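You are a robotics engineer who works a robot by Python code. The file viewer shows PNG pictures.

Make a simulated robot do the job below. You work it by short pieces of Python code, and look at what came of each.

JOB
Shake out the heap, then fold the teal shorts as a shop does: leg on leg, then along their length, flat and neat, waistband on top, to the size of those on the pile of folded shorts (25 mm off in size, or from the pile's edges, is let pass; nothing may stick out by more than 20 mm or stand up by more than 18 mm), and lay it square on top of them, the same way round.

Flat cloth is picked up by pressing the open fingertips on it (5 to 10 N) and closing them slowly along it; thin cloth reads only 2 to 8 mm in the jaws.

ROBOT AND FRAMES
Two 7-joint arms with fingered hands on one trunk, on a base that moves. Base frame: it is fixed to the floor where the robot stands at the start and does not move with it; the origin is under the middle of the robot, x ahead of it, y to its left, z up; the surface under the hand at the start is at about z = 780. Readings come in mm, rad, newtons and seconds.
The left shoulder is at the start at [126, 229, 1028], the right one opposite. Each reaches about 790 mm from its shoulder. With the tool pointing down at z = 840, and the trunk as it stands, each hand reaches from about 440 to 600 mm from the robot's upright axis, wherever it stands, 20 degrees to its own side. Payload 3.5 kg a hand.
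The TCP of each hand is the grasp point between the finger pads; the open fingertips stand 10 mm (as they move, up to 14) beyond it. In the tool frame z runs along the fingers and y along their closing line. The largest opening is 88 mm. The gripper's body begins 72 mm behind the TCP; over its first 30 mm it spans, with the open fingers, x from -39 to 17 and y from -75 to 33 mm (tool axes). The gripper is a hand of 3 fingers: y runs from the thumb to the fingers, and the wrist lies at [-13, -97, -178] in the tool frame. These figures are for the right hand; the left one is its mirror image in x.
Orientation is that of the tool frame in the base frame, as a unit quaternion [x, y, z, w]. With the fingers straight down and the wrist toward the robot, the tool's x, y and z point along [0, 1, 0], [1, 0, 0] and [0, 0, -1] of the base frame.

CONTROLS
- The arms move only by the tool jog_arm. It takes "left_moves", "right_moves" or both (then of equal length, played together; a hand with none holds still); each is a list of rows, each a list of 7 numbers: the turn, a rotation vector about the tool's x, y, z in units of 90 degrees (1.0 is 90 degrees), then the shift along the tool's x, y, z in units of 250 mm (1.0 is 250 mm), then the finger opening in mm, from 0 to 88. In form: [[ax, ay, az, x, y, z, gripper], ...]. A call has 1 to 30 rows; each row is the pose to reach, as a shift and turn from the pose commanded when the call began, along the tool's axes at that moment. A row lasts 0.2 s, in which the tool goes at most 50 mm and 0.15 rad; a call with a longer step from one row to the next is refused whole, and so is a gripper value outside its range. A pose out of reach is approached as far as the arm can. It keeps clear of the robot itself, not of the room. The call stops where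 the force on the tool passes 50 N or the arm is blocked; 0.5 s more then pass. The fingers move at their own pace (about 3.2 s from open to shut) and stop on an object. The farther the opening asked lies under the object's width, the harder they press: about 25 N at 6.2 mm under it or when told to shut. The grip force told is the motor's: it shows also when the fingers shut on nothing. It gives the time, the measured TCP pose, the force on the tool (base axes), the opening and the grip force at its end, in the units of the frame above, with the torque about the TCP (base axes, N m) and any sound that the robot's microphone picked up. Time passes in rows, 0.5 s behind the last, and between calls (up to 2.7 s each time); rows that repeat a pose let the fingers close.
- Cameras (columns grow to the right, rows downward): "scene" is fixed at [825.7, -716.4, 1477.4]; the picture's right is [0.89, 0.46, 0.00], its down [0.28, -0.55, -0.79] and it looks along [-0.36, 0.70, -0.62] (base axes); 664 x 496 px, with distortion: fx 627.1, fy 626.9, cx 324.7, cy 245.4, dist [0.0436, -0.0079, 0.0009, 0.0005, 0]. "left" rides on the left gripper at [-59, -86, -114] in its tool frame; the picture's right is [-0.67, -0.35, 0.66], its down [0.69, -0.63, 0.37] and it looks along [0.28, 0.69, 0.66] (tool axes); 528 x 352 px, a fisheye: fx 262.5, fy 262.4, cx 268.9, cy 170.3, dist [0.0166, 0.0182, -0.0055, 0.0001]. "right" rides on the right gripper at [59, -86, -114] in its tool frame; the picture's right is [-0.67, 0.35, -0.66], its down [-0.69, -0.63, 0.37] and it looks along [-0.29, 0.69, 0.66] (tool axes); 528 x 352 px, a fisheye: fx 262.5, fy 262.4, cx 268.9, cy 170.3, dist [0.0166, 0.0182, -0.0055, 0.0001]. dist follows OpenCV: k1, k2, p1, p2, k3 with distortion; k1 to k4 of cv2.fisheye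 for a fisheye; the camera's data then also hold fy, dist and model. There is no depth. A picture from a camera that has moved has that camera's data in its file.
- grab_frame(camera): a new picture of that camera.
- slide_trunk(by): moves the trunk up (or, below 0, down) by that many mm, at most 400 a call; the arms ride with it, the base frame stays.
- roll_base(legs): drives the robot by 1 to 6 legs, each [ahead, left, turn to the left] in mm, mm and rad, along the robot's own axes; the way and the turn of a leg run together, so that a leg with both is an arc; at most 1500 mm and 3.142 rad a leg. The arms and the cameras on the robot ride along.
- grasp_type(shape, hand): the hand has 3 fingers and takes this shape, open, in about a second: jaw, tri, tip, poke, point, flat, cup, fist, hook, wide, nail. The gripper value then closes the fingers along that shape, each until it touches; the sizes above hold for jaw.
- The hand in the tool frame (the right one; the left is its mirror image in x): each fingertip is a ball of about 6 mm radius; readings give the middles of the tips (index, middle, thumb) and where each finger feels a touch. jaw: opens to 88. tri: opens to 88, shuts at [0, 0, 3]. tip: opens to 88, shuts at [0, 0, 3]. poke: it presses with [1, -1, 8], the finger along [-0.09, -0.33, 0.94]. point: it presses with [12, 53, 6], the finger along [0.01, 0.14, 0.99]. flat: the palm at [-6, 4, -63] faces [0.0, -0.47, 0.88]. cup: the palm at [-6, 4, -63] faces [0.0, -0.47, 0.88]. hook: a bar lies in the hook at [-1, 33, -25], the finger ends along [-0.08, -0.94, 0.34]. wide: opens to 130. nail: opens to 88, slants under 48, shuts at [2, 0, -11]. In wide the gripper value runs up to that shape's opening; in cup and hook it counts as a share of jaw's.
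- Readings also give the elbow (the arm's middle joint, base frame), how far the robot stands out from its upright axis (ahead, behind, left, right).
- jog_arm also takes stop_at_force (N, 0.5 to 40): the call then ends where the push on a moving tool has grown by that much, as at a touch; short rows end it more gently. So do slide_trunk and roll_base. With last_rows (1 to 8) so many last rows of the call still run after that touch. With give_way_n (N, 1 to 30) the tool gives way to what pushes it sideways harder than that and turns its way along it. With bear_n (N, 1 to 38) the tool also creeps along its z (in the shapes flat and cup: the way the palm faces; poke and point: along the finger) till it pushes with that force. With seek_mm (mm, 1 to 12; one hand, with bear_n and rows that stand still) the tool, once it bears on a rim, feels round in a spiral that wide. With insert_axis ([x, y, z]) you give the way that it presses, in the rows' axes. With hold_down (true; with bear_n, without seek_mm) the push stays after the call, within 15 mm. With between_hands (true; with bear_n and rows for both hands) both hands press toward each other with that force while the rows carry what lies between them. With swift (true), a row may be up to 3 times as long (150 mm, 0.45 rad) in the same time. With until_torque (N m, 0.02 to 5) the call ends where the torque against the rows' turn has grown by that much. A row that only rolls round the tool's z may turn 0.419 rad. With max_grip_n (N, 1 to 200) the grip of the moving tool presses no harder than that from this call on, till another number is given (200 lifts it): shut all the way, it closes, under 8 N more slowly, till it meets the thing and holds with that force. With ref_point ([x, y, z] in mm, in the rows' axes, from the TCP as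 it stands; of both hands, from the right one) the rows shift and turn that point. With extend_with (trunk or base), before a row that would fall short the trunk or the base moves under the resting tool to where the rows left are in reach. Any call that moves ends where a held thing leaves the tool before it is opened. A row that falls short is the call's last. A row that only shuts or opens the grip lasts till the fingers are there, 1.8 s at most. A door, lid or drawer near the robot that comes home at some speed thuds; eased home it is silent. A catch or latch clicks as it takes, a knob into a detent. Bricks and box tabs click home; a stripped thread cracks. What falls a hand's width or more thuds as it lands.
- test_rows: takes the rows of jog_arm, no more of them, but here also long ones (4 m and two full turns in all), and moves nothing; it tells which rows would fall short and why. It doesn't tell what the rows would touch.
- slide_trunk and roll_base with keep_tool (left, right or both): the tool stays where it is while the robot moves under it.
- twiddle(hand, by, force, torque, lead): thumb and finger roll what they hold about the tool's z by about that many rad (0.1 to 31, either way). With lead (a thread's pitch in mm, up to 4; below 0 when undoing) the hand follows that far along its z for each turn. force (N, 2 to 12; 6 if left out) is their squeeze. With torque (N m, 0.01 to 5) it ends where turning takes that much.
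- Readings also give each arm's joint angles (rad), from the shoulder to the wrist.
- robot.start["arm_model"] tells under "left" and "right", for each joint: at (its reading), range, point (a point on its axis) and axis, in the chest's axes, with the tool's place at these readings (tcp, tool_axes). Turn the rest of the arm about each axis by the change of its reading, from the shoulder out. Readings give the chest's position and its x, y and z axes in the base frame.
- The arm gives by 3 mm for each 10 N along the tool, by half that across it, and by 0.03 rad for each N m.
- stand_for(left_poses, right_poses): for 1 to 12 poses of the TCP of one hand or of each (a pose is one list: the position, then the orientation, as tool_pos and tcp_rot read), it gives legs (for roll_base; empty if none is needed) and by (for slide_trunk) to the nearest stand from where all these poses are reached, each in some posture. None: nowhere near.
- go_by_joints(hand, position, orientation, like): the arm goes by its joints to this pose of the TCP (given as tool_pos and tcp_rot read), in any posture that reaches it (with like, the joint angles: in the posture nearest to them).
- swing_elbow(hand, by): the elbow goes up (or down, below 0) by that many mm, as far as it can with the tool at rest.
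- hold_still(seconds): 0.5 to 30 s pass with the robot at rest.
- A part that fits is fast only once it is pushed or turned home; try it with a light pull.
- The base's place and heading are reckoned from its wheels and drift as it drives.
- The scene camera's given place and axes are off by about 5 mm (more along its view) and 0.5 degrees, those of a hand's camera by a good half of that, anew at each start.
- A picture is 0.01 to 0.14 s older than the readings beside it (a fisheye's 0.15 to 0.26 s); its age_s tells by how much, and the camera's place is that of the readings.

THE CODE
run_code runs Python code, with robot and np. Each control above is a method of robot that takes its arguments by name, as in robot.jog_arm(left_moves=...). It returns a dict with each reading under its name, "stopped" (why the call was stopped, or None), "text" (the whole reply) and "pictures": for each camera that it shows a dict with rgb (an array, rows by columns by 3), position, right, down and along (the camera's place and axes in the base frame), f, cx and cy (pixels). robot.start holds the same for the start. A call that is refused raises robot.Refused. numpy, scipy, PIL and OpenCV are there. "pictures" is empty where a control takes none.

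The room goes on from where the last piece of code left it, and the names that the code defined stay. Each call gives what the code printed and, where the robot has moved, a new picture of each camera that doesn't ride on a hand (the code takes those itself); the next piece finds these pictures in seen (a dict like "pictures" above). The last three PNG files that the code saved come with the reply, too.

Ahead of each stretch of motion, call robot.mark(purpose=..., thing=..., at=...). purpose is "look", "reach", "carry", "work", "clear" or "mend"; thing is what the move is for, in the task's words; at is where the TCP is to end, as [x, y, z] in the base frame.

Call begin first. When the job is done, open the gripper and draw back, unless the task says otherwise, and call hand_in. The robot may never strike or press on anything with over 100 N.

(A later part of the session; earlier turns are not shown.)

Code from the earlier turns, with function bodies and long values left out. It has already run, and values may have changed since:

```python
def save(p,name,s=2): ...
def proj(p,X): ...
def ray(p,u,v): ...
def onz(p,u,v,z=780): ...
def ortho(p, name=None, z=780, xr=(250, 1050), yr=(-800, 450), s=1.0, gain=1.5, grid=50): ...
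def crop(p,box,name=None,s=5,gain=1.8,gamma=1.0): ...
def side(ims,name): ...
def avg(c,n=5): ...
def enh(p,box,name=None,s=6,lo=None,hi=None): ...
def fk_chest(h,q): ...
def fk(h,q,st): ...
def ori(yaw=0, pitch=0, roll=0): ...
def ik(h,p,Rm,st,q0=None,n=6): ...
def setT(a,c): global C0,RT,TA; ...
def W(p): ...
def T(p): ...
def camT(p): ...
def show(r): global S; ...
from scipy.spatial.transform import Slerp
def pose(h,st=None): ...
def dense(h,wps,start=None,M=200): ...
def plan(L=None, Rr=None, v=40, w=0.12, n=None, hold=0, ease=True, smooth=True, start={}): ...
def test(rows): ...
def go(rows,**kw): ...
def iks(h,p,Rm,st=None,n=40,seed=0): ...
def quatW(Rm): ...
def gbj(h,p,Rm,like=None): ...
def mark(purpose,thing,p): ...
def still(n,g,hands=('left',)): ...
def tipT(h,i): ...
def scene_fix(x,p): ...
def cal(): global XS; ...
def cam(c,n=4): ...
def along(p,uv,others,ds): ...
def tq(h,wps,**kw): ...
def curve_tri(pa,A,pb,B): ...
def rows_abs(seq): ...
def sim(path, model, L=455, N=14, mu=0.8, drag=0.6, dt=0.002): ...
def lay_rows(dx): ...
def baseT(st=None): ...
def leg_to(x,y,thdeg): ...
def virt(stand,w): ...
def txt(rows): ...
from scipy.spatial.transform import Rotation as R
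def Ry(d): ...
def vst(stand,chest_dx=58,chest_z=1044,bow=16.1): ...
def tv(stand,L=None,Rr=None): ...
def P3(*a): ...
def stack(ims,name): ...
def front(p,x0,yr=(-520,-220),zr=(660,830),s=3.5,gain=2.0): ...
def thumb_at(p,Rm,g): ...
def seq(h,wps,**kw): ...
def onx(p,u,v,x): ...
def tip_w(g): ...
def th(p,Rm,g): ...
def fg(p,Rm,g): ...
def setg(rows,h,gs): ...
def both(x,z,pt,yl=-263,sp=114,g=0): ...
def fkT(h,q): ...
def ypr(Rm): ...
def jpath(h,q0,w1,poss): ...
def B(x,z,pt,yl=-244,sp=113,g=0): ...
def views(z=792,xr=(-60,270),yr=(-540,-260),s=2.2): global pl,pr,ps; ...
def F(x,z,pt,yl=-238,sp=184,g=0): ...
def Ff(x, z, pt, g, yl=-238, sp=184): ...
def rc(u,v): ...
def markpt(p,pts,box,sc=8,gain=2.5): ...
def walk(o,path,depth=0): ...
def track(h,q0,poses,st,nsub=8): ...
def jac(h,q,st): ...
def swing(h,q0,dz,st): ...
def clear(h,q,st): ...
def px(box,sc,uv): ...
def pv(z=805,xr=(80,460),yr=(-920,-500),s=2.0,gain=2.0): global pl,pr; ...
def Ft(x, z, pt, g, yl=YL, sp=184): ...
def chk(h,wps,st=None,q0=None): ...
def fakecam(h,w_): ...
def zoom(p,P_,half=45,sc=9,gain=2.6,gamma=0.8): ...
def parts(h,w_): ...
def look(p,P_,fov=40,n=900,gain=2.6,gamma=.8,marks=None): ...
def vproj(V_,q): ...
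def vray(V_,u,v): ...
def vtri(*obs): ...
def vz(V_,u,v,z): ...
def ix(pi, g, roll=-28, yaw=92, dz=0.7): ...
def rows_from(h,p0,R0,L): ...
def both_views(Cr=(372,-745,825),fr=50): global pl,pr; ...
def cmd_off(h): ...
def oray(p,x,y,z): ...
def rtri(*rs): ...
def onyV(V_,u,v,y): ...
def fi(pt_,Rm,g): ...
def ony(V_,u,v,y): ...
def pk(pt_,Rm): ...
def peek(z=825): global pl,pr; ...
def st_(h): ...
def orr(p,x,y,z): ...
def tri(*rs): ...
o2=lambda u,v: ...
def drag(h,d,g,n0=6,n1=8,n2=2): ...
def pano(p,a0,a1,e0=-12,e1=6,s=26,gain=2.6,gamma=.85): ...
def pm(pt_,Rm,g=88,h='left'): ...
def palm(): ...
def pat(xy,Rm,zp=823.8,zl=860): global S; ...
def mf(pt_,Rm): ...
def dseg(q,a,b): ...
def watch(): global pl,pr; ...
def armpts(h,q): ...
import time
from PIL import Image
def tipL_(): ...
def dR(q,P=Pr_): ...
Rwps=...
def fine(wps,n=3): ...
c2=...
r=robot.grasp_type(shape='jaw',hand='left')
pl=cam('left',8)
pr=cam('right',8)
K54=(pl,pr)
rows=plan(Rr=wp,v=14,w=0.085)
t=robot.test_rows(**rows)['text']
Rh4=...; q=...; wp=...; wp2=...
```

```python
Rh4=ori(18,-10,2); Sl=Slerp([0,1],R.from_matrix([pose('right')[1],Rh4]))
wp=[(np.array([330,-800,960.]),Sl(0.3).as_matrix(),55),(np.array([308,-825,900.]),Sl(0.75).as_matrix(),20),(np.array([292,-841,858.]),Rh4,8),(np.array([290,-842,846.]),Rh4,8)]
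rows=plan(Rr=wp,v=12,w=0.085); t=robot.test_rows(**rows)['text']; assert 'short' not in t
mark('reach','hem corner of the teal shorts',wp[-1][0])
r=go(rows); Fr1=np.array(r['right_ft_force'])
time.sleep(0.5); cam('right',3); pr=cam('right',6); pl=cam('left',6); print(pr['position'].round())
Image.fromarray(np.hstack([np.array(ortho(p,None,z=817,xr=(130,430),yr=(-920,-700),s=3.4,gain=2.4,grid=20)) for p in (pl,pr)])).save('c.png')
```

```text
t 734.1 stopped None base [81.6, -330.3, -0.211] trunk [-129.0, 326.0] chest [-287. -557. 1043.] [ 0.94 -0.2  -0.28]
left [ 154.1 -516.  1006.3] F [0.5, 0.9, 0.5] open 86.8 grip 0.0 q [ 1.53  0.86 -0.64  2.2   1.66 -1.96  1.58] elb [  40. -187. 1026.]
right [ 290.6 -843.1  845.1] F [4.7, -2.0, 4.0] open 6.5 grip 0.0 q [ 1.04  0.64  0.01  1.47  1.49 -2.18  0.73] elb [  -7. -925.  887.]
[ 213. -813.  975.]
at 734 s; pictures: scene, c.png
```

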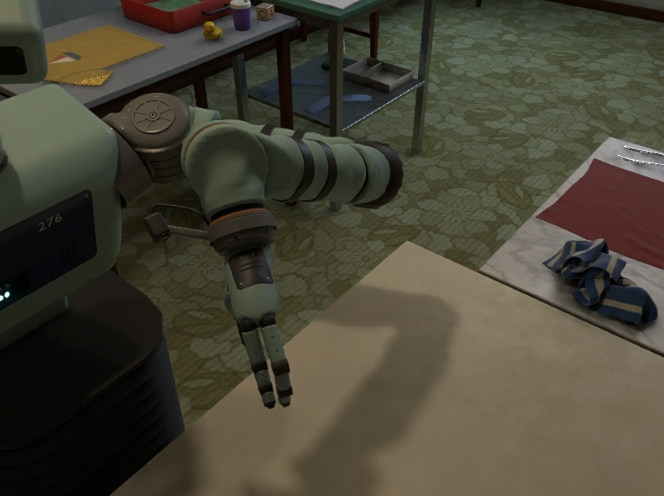

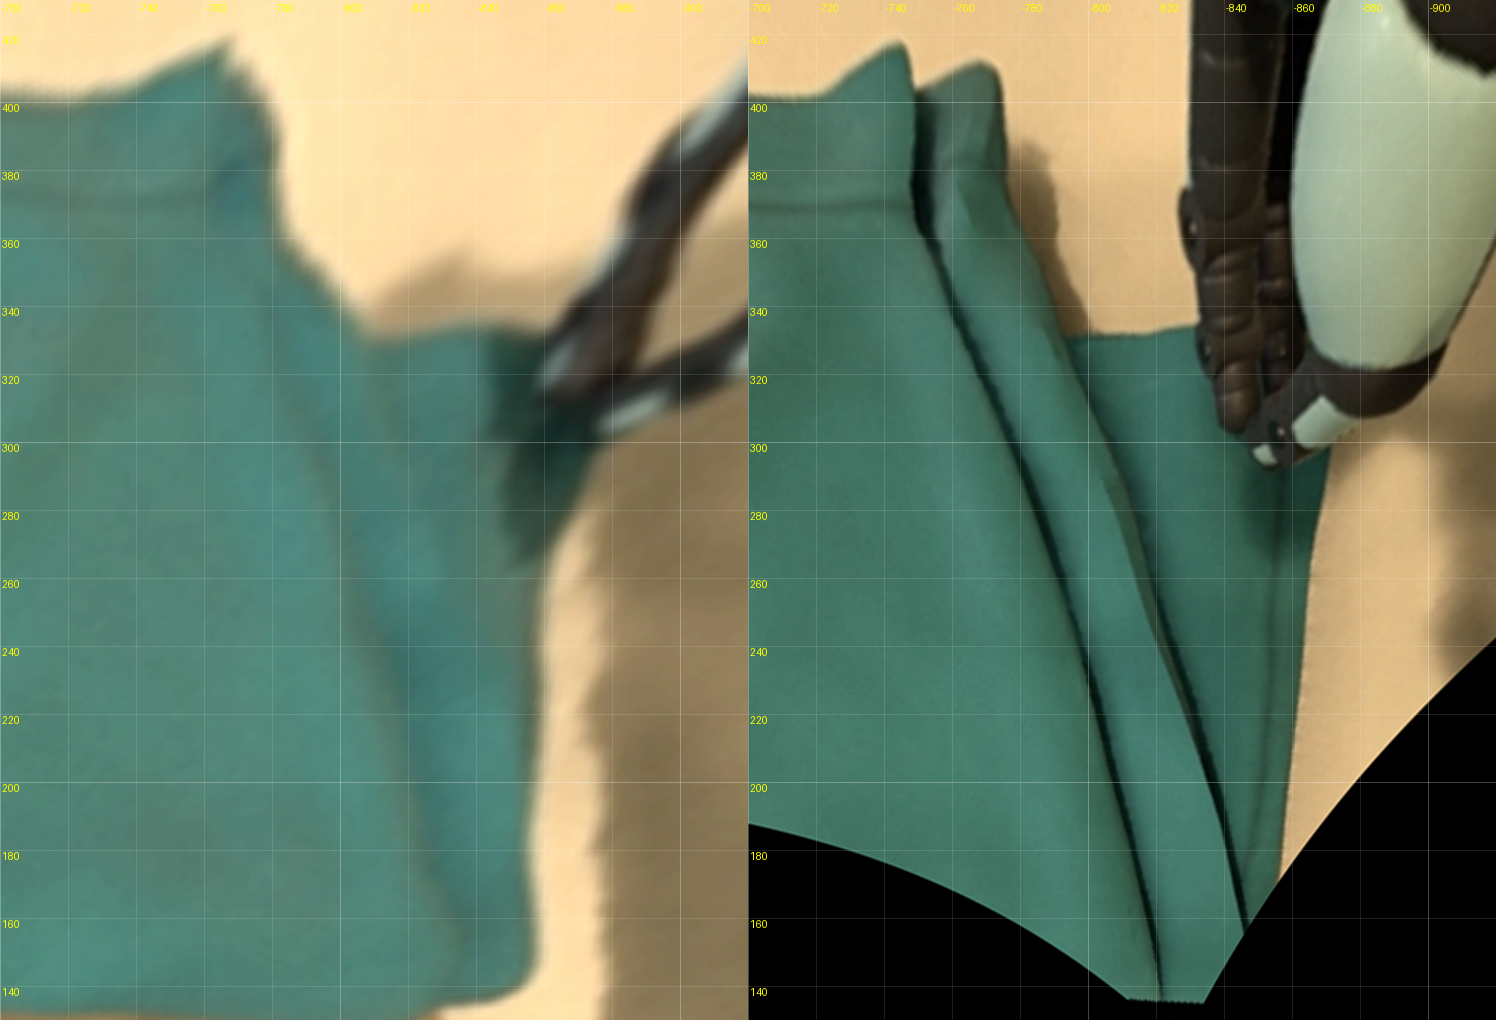

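```python
K55=(pl,pr)
mark('work','hem corner of the teal shorts (square it)',(299,-832,821))
r=go(plan(Rr=[(np.array([290,-842.5,821.5]),Rh4,8)],v=7,hold=1,start={'right':st_('right')})); print(np.array(r['right_ft_force'])-Fr1)
time.sleep(0.4); cam('right',2); pr0=cam('right',4); pl0=cam('left',4)
r=go(plan(Rr=[(np.array([300,-831.5,821.5]),Rh4,8)],v=2.4,start={'right':st_('right')})); print(np.array(r['right_ft_force'])-Fr1)
time.sleep(0.5); cam('right',3); pr=cam('right',6); pl=cam('left',6)
Image.fromarray(np.hstack([np.array(ortho(p,None,z=817,xr=(130,430),yr=(-920,-740),s=2.6,gain=2.4,grid=20)) for p in (pl0,pl,pr0,pr)])).save('c.png')
```

```text
t 735.7 stopped None base [81.7, -330.3, -0.211] trunk [-129.0, 326.0] chest [-288. -557. 1043.] [ 0.94 -0.2  -0.28]
left [ 153.6 -515.3 1006.1] F [1.0, 0.6, 0.5] open 86.8 grip 0.0 q [ 1.53  0.86 -0.64  2.2   1.66 -1.95  1.58] elb [  40. -187. 1026.]
right [ 290.7 -842.2  826.4] F [8.1, -1.1, 14.3] open 6.8 grip 0.0 q [ 1.    0.62  0.01  1.48  1.42 -2.1   0.68] elb [ -15. -924.  876.]
[ 3.4  0.9 10.3]
t 738.0 stopped None base [81.6, -330.3, -0.211] trunk [-129.0, 326.0] chest [-290. -557. 1043.] [ 0.94 -0.2  -0.28]
left [ 152.7 -515.8 1006.8] F [1.0, -0.3, 0.4] open 86.8 grip 0.0 q [ 1.53  0.86 -0.64  2.2   1.66 -1.95  1.58] elb [  40. -187. 1025.]
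right [ 298.7 -833.3  826.6] F [-0.9, -3.0, 16.1] open 6.5 grip 0.0 q [ 1.04  0.6  -0.01  1.42  1.4  -2.09  0.67] elb [  -6. -915.  881.]
[-5.6 -1.  12.1]
at 738 s; pictures: scene, c.png
```

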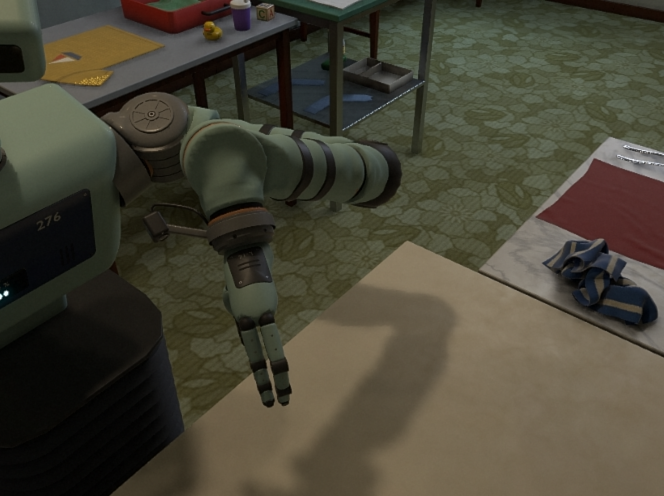

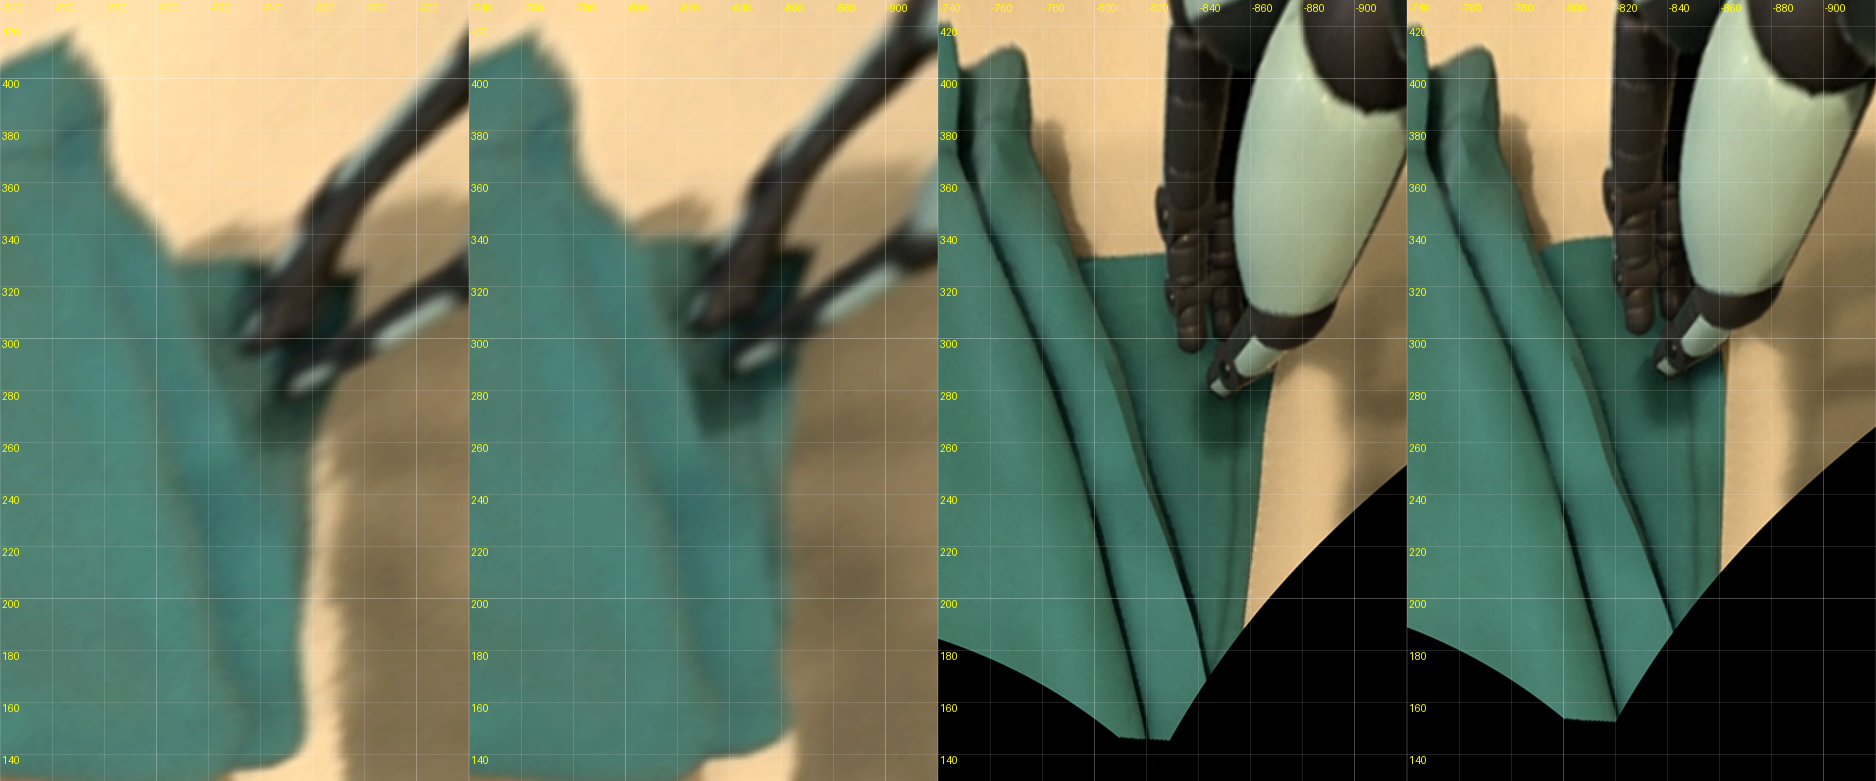

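```python
pR,RR0=st_('right'); Re_=ori(-12,18,4); Sl=Slerp([0,1],R.from_matrix([Rh4,Re_]))
wp=[(pR+[0,0,32],Rh4,8),(np.array([312,-818,915.]),Sl(0.4).as_matrix(),45),(np.array([328,-798,975.]),Sl(0.85).as_matrix(),80),(np.array([332,-792,1000.]),Re_,88)]
chk('right',wp)
rows=plan(Rr=wp,v=13,w=0.085,hold=5,start={'right':st_('right')}); t=robot.test_rows(**rows)['text']; assert 'short' not in t
mark('clear','teal shorts',wp[-1][0])
r=go(rows)
time.sleep(0.6); cam('left',3); cam('right',3)
pl=cam('left',10); pr=cam('right',8); print(pl['position'].round(),pr['position'].round())
Image.fromarray(np.hstack([np.array(ortho(p,None,z=820,xr=(80,460),yr=(-920,-520),s=2.3,gain=2.0,grid=20)) for p in (K54[0],pl)])).save('c.png')
Image.fromarray(np.hstack([np.array(ortho(p,None,z=820,xr=(250,460),yr=(-920,-620),s=3,gain=2.2,grid=20)) for p in (K54[1],pr)])).save('a.png')
```

```text
right j4 [1.4, 1.58, 1.69, 1.71] table [50.0, 56.0, 67.0, 75.0] ('wall', [53.0, 54.0, 70.0, 78.0]) err 0 q [ 1.23  0.57 -0.08  1.71  0.97 -2.11  1.3 ]
t 742.5 stopped None base [81.6, -330.3, -0.211] trunk [-129.0, 326.0] chest [-287. -557. 1043.] [ 0.94 -0.2  -0.28]
left [ 154.2 -515.8 1005.9] F [0.8, 0.2, 0.3] open 86.8 grip 0.2 q [ 1.53  0.86 -0.64  2.2   1.66 -1.96  1.59] elb [  40. -187. 1026.]
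right [ 332.2 -791.9 1001.2] F [6.3, -0.2, 2.9] open 81.7 grip 0.1 q [ 1.23  0.57 -0.08  1.74  1.   -2.15  1.32] elb [  30. -889.  922.]
[  31. -513. 1099.] [ 229. -717. 1088.]
at 748 s; pictures: scene, c.png, a.png
```

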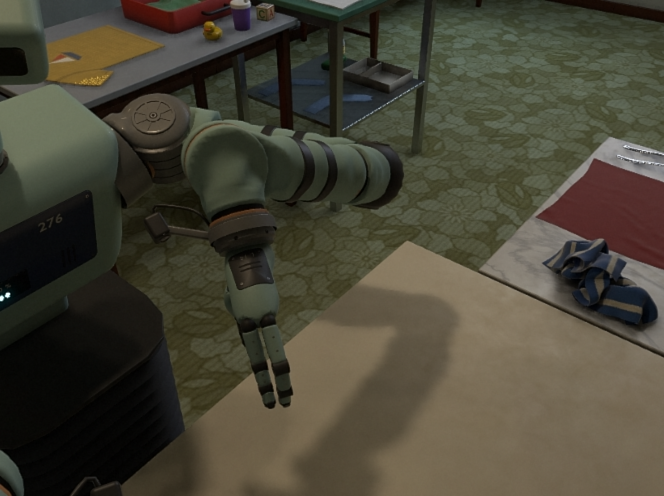

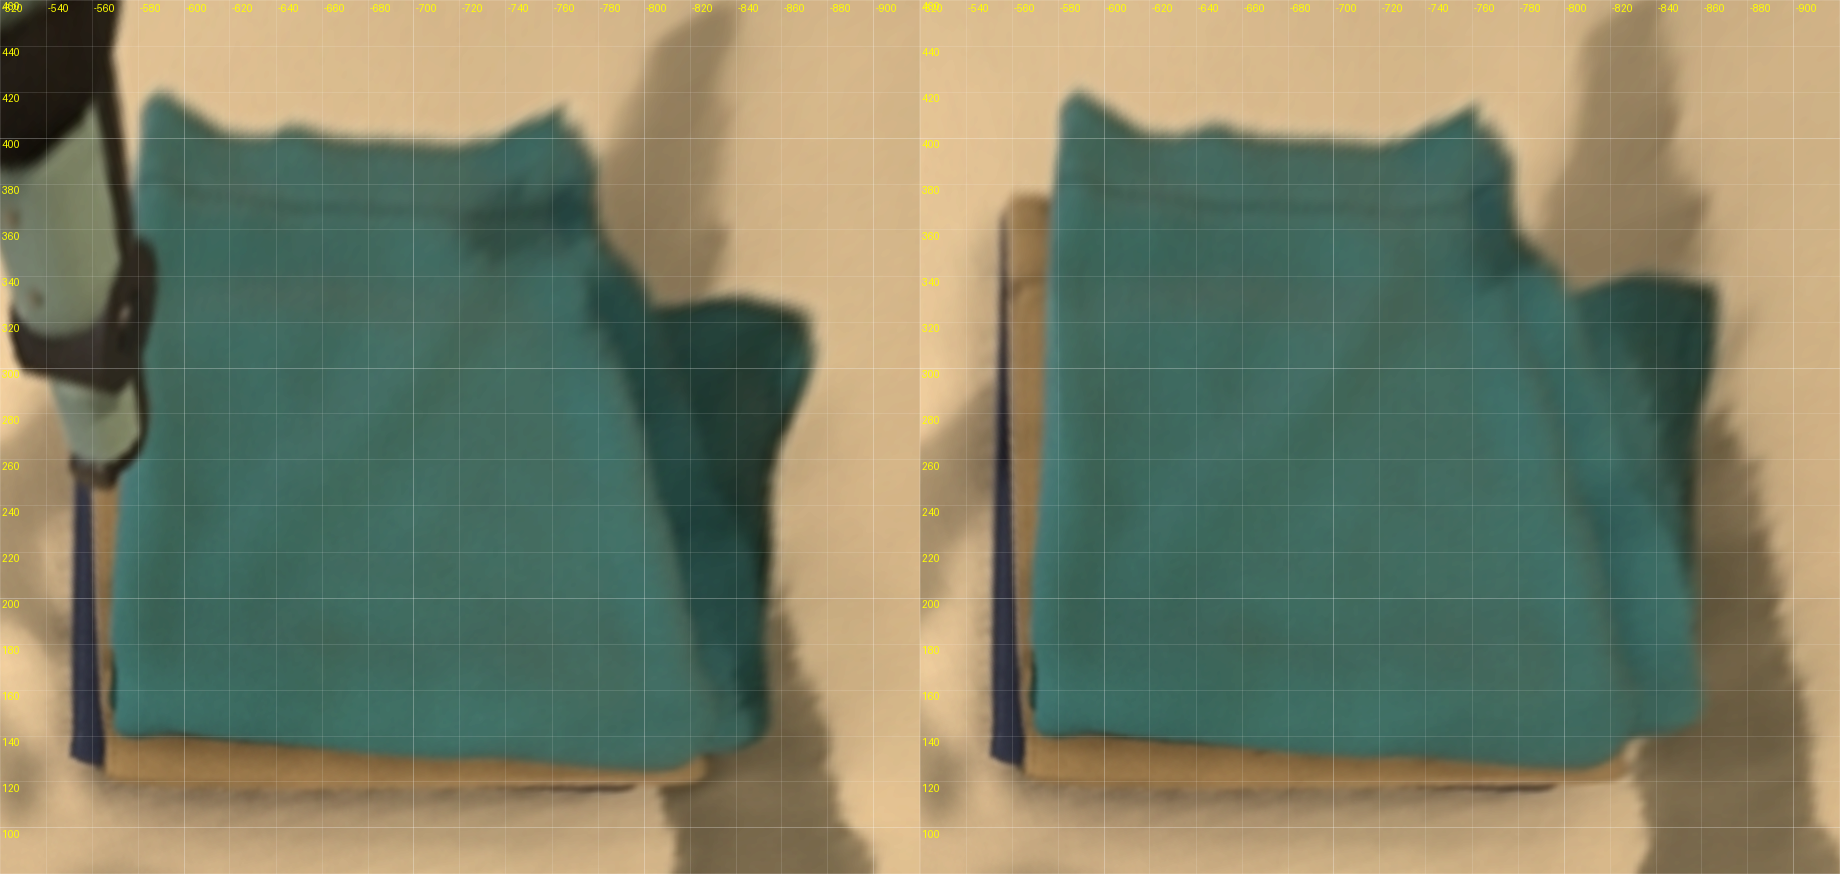

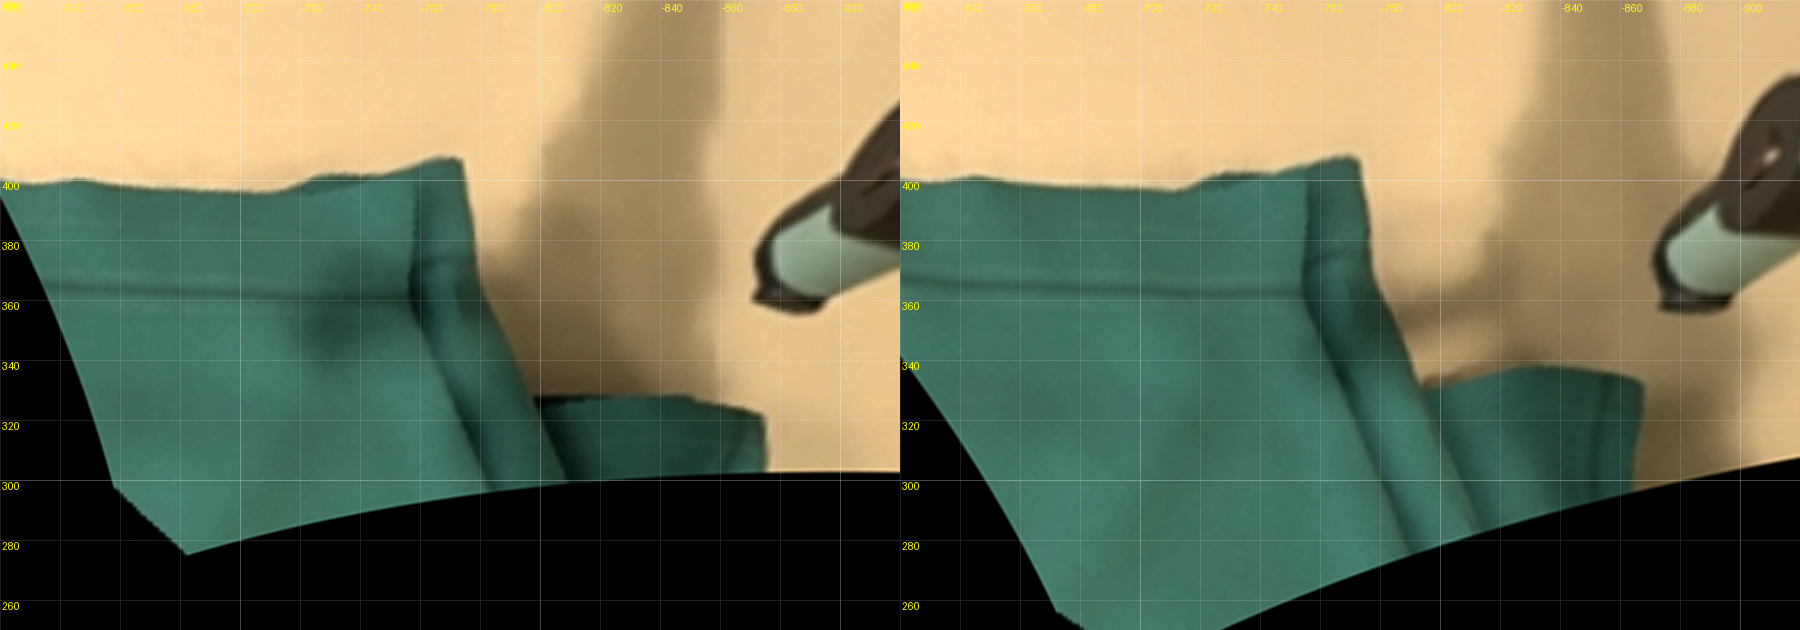

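Request:
hand_in()

```text
Handed in.
```

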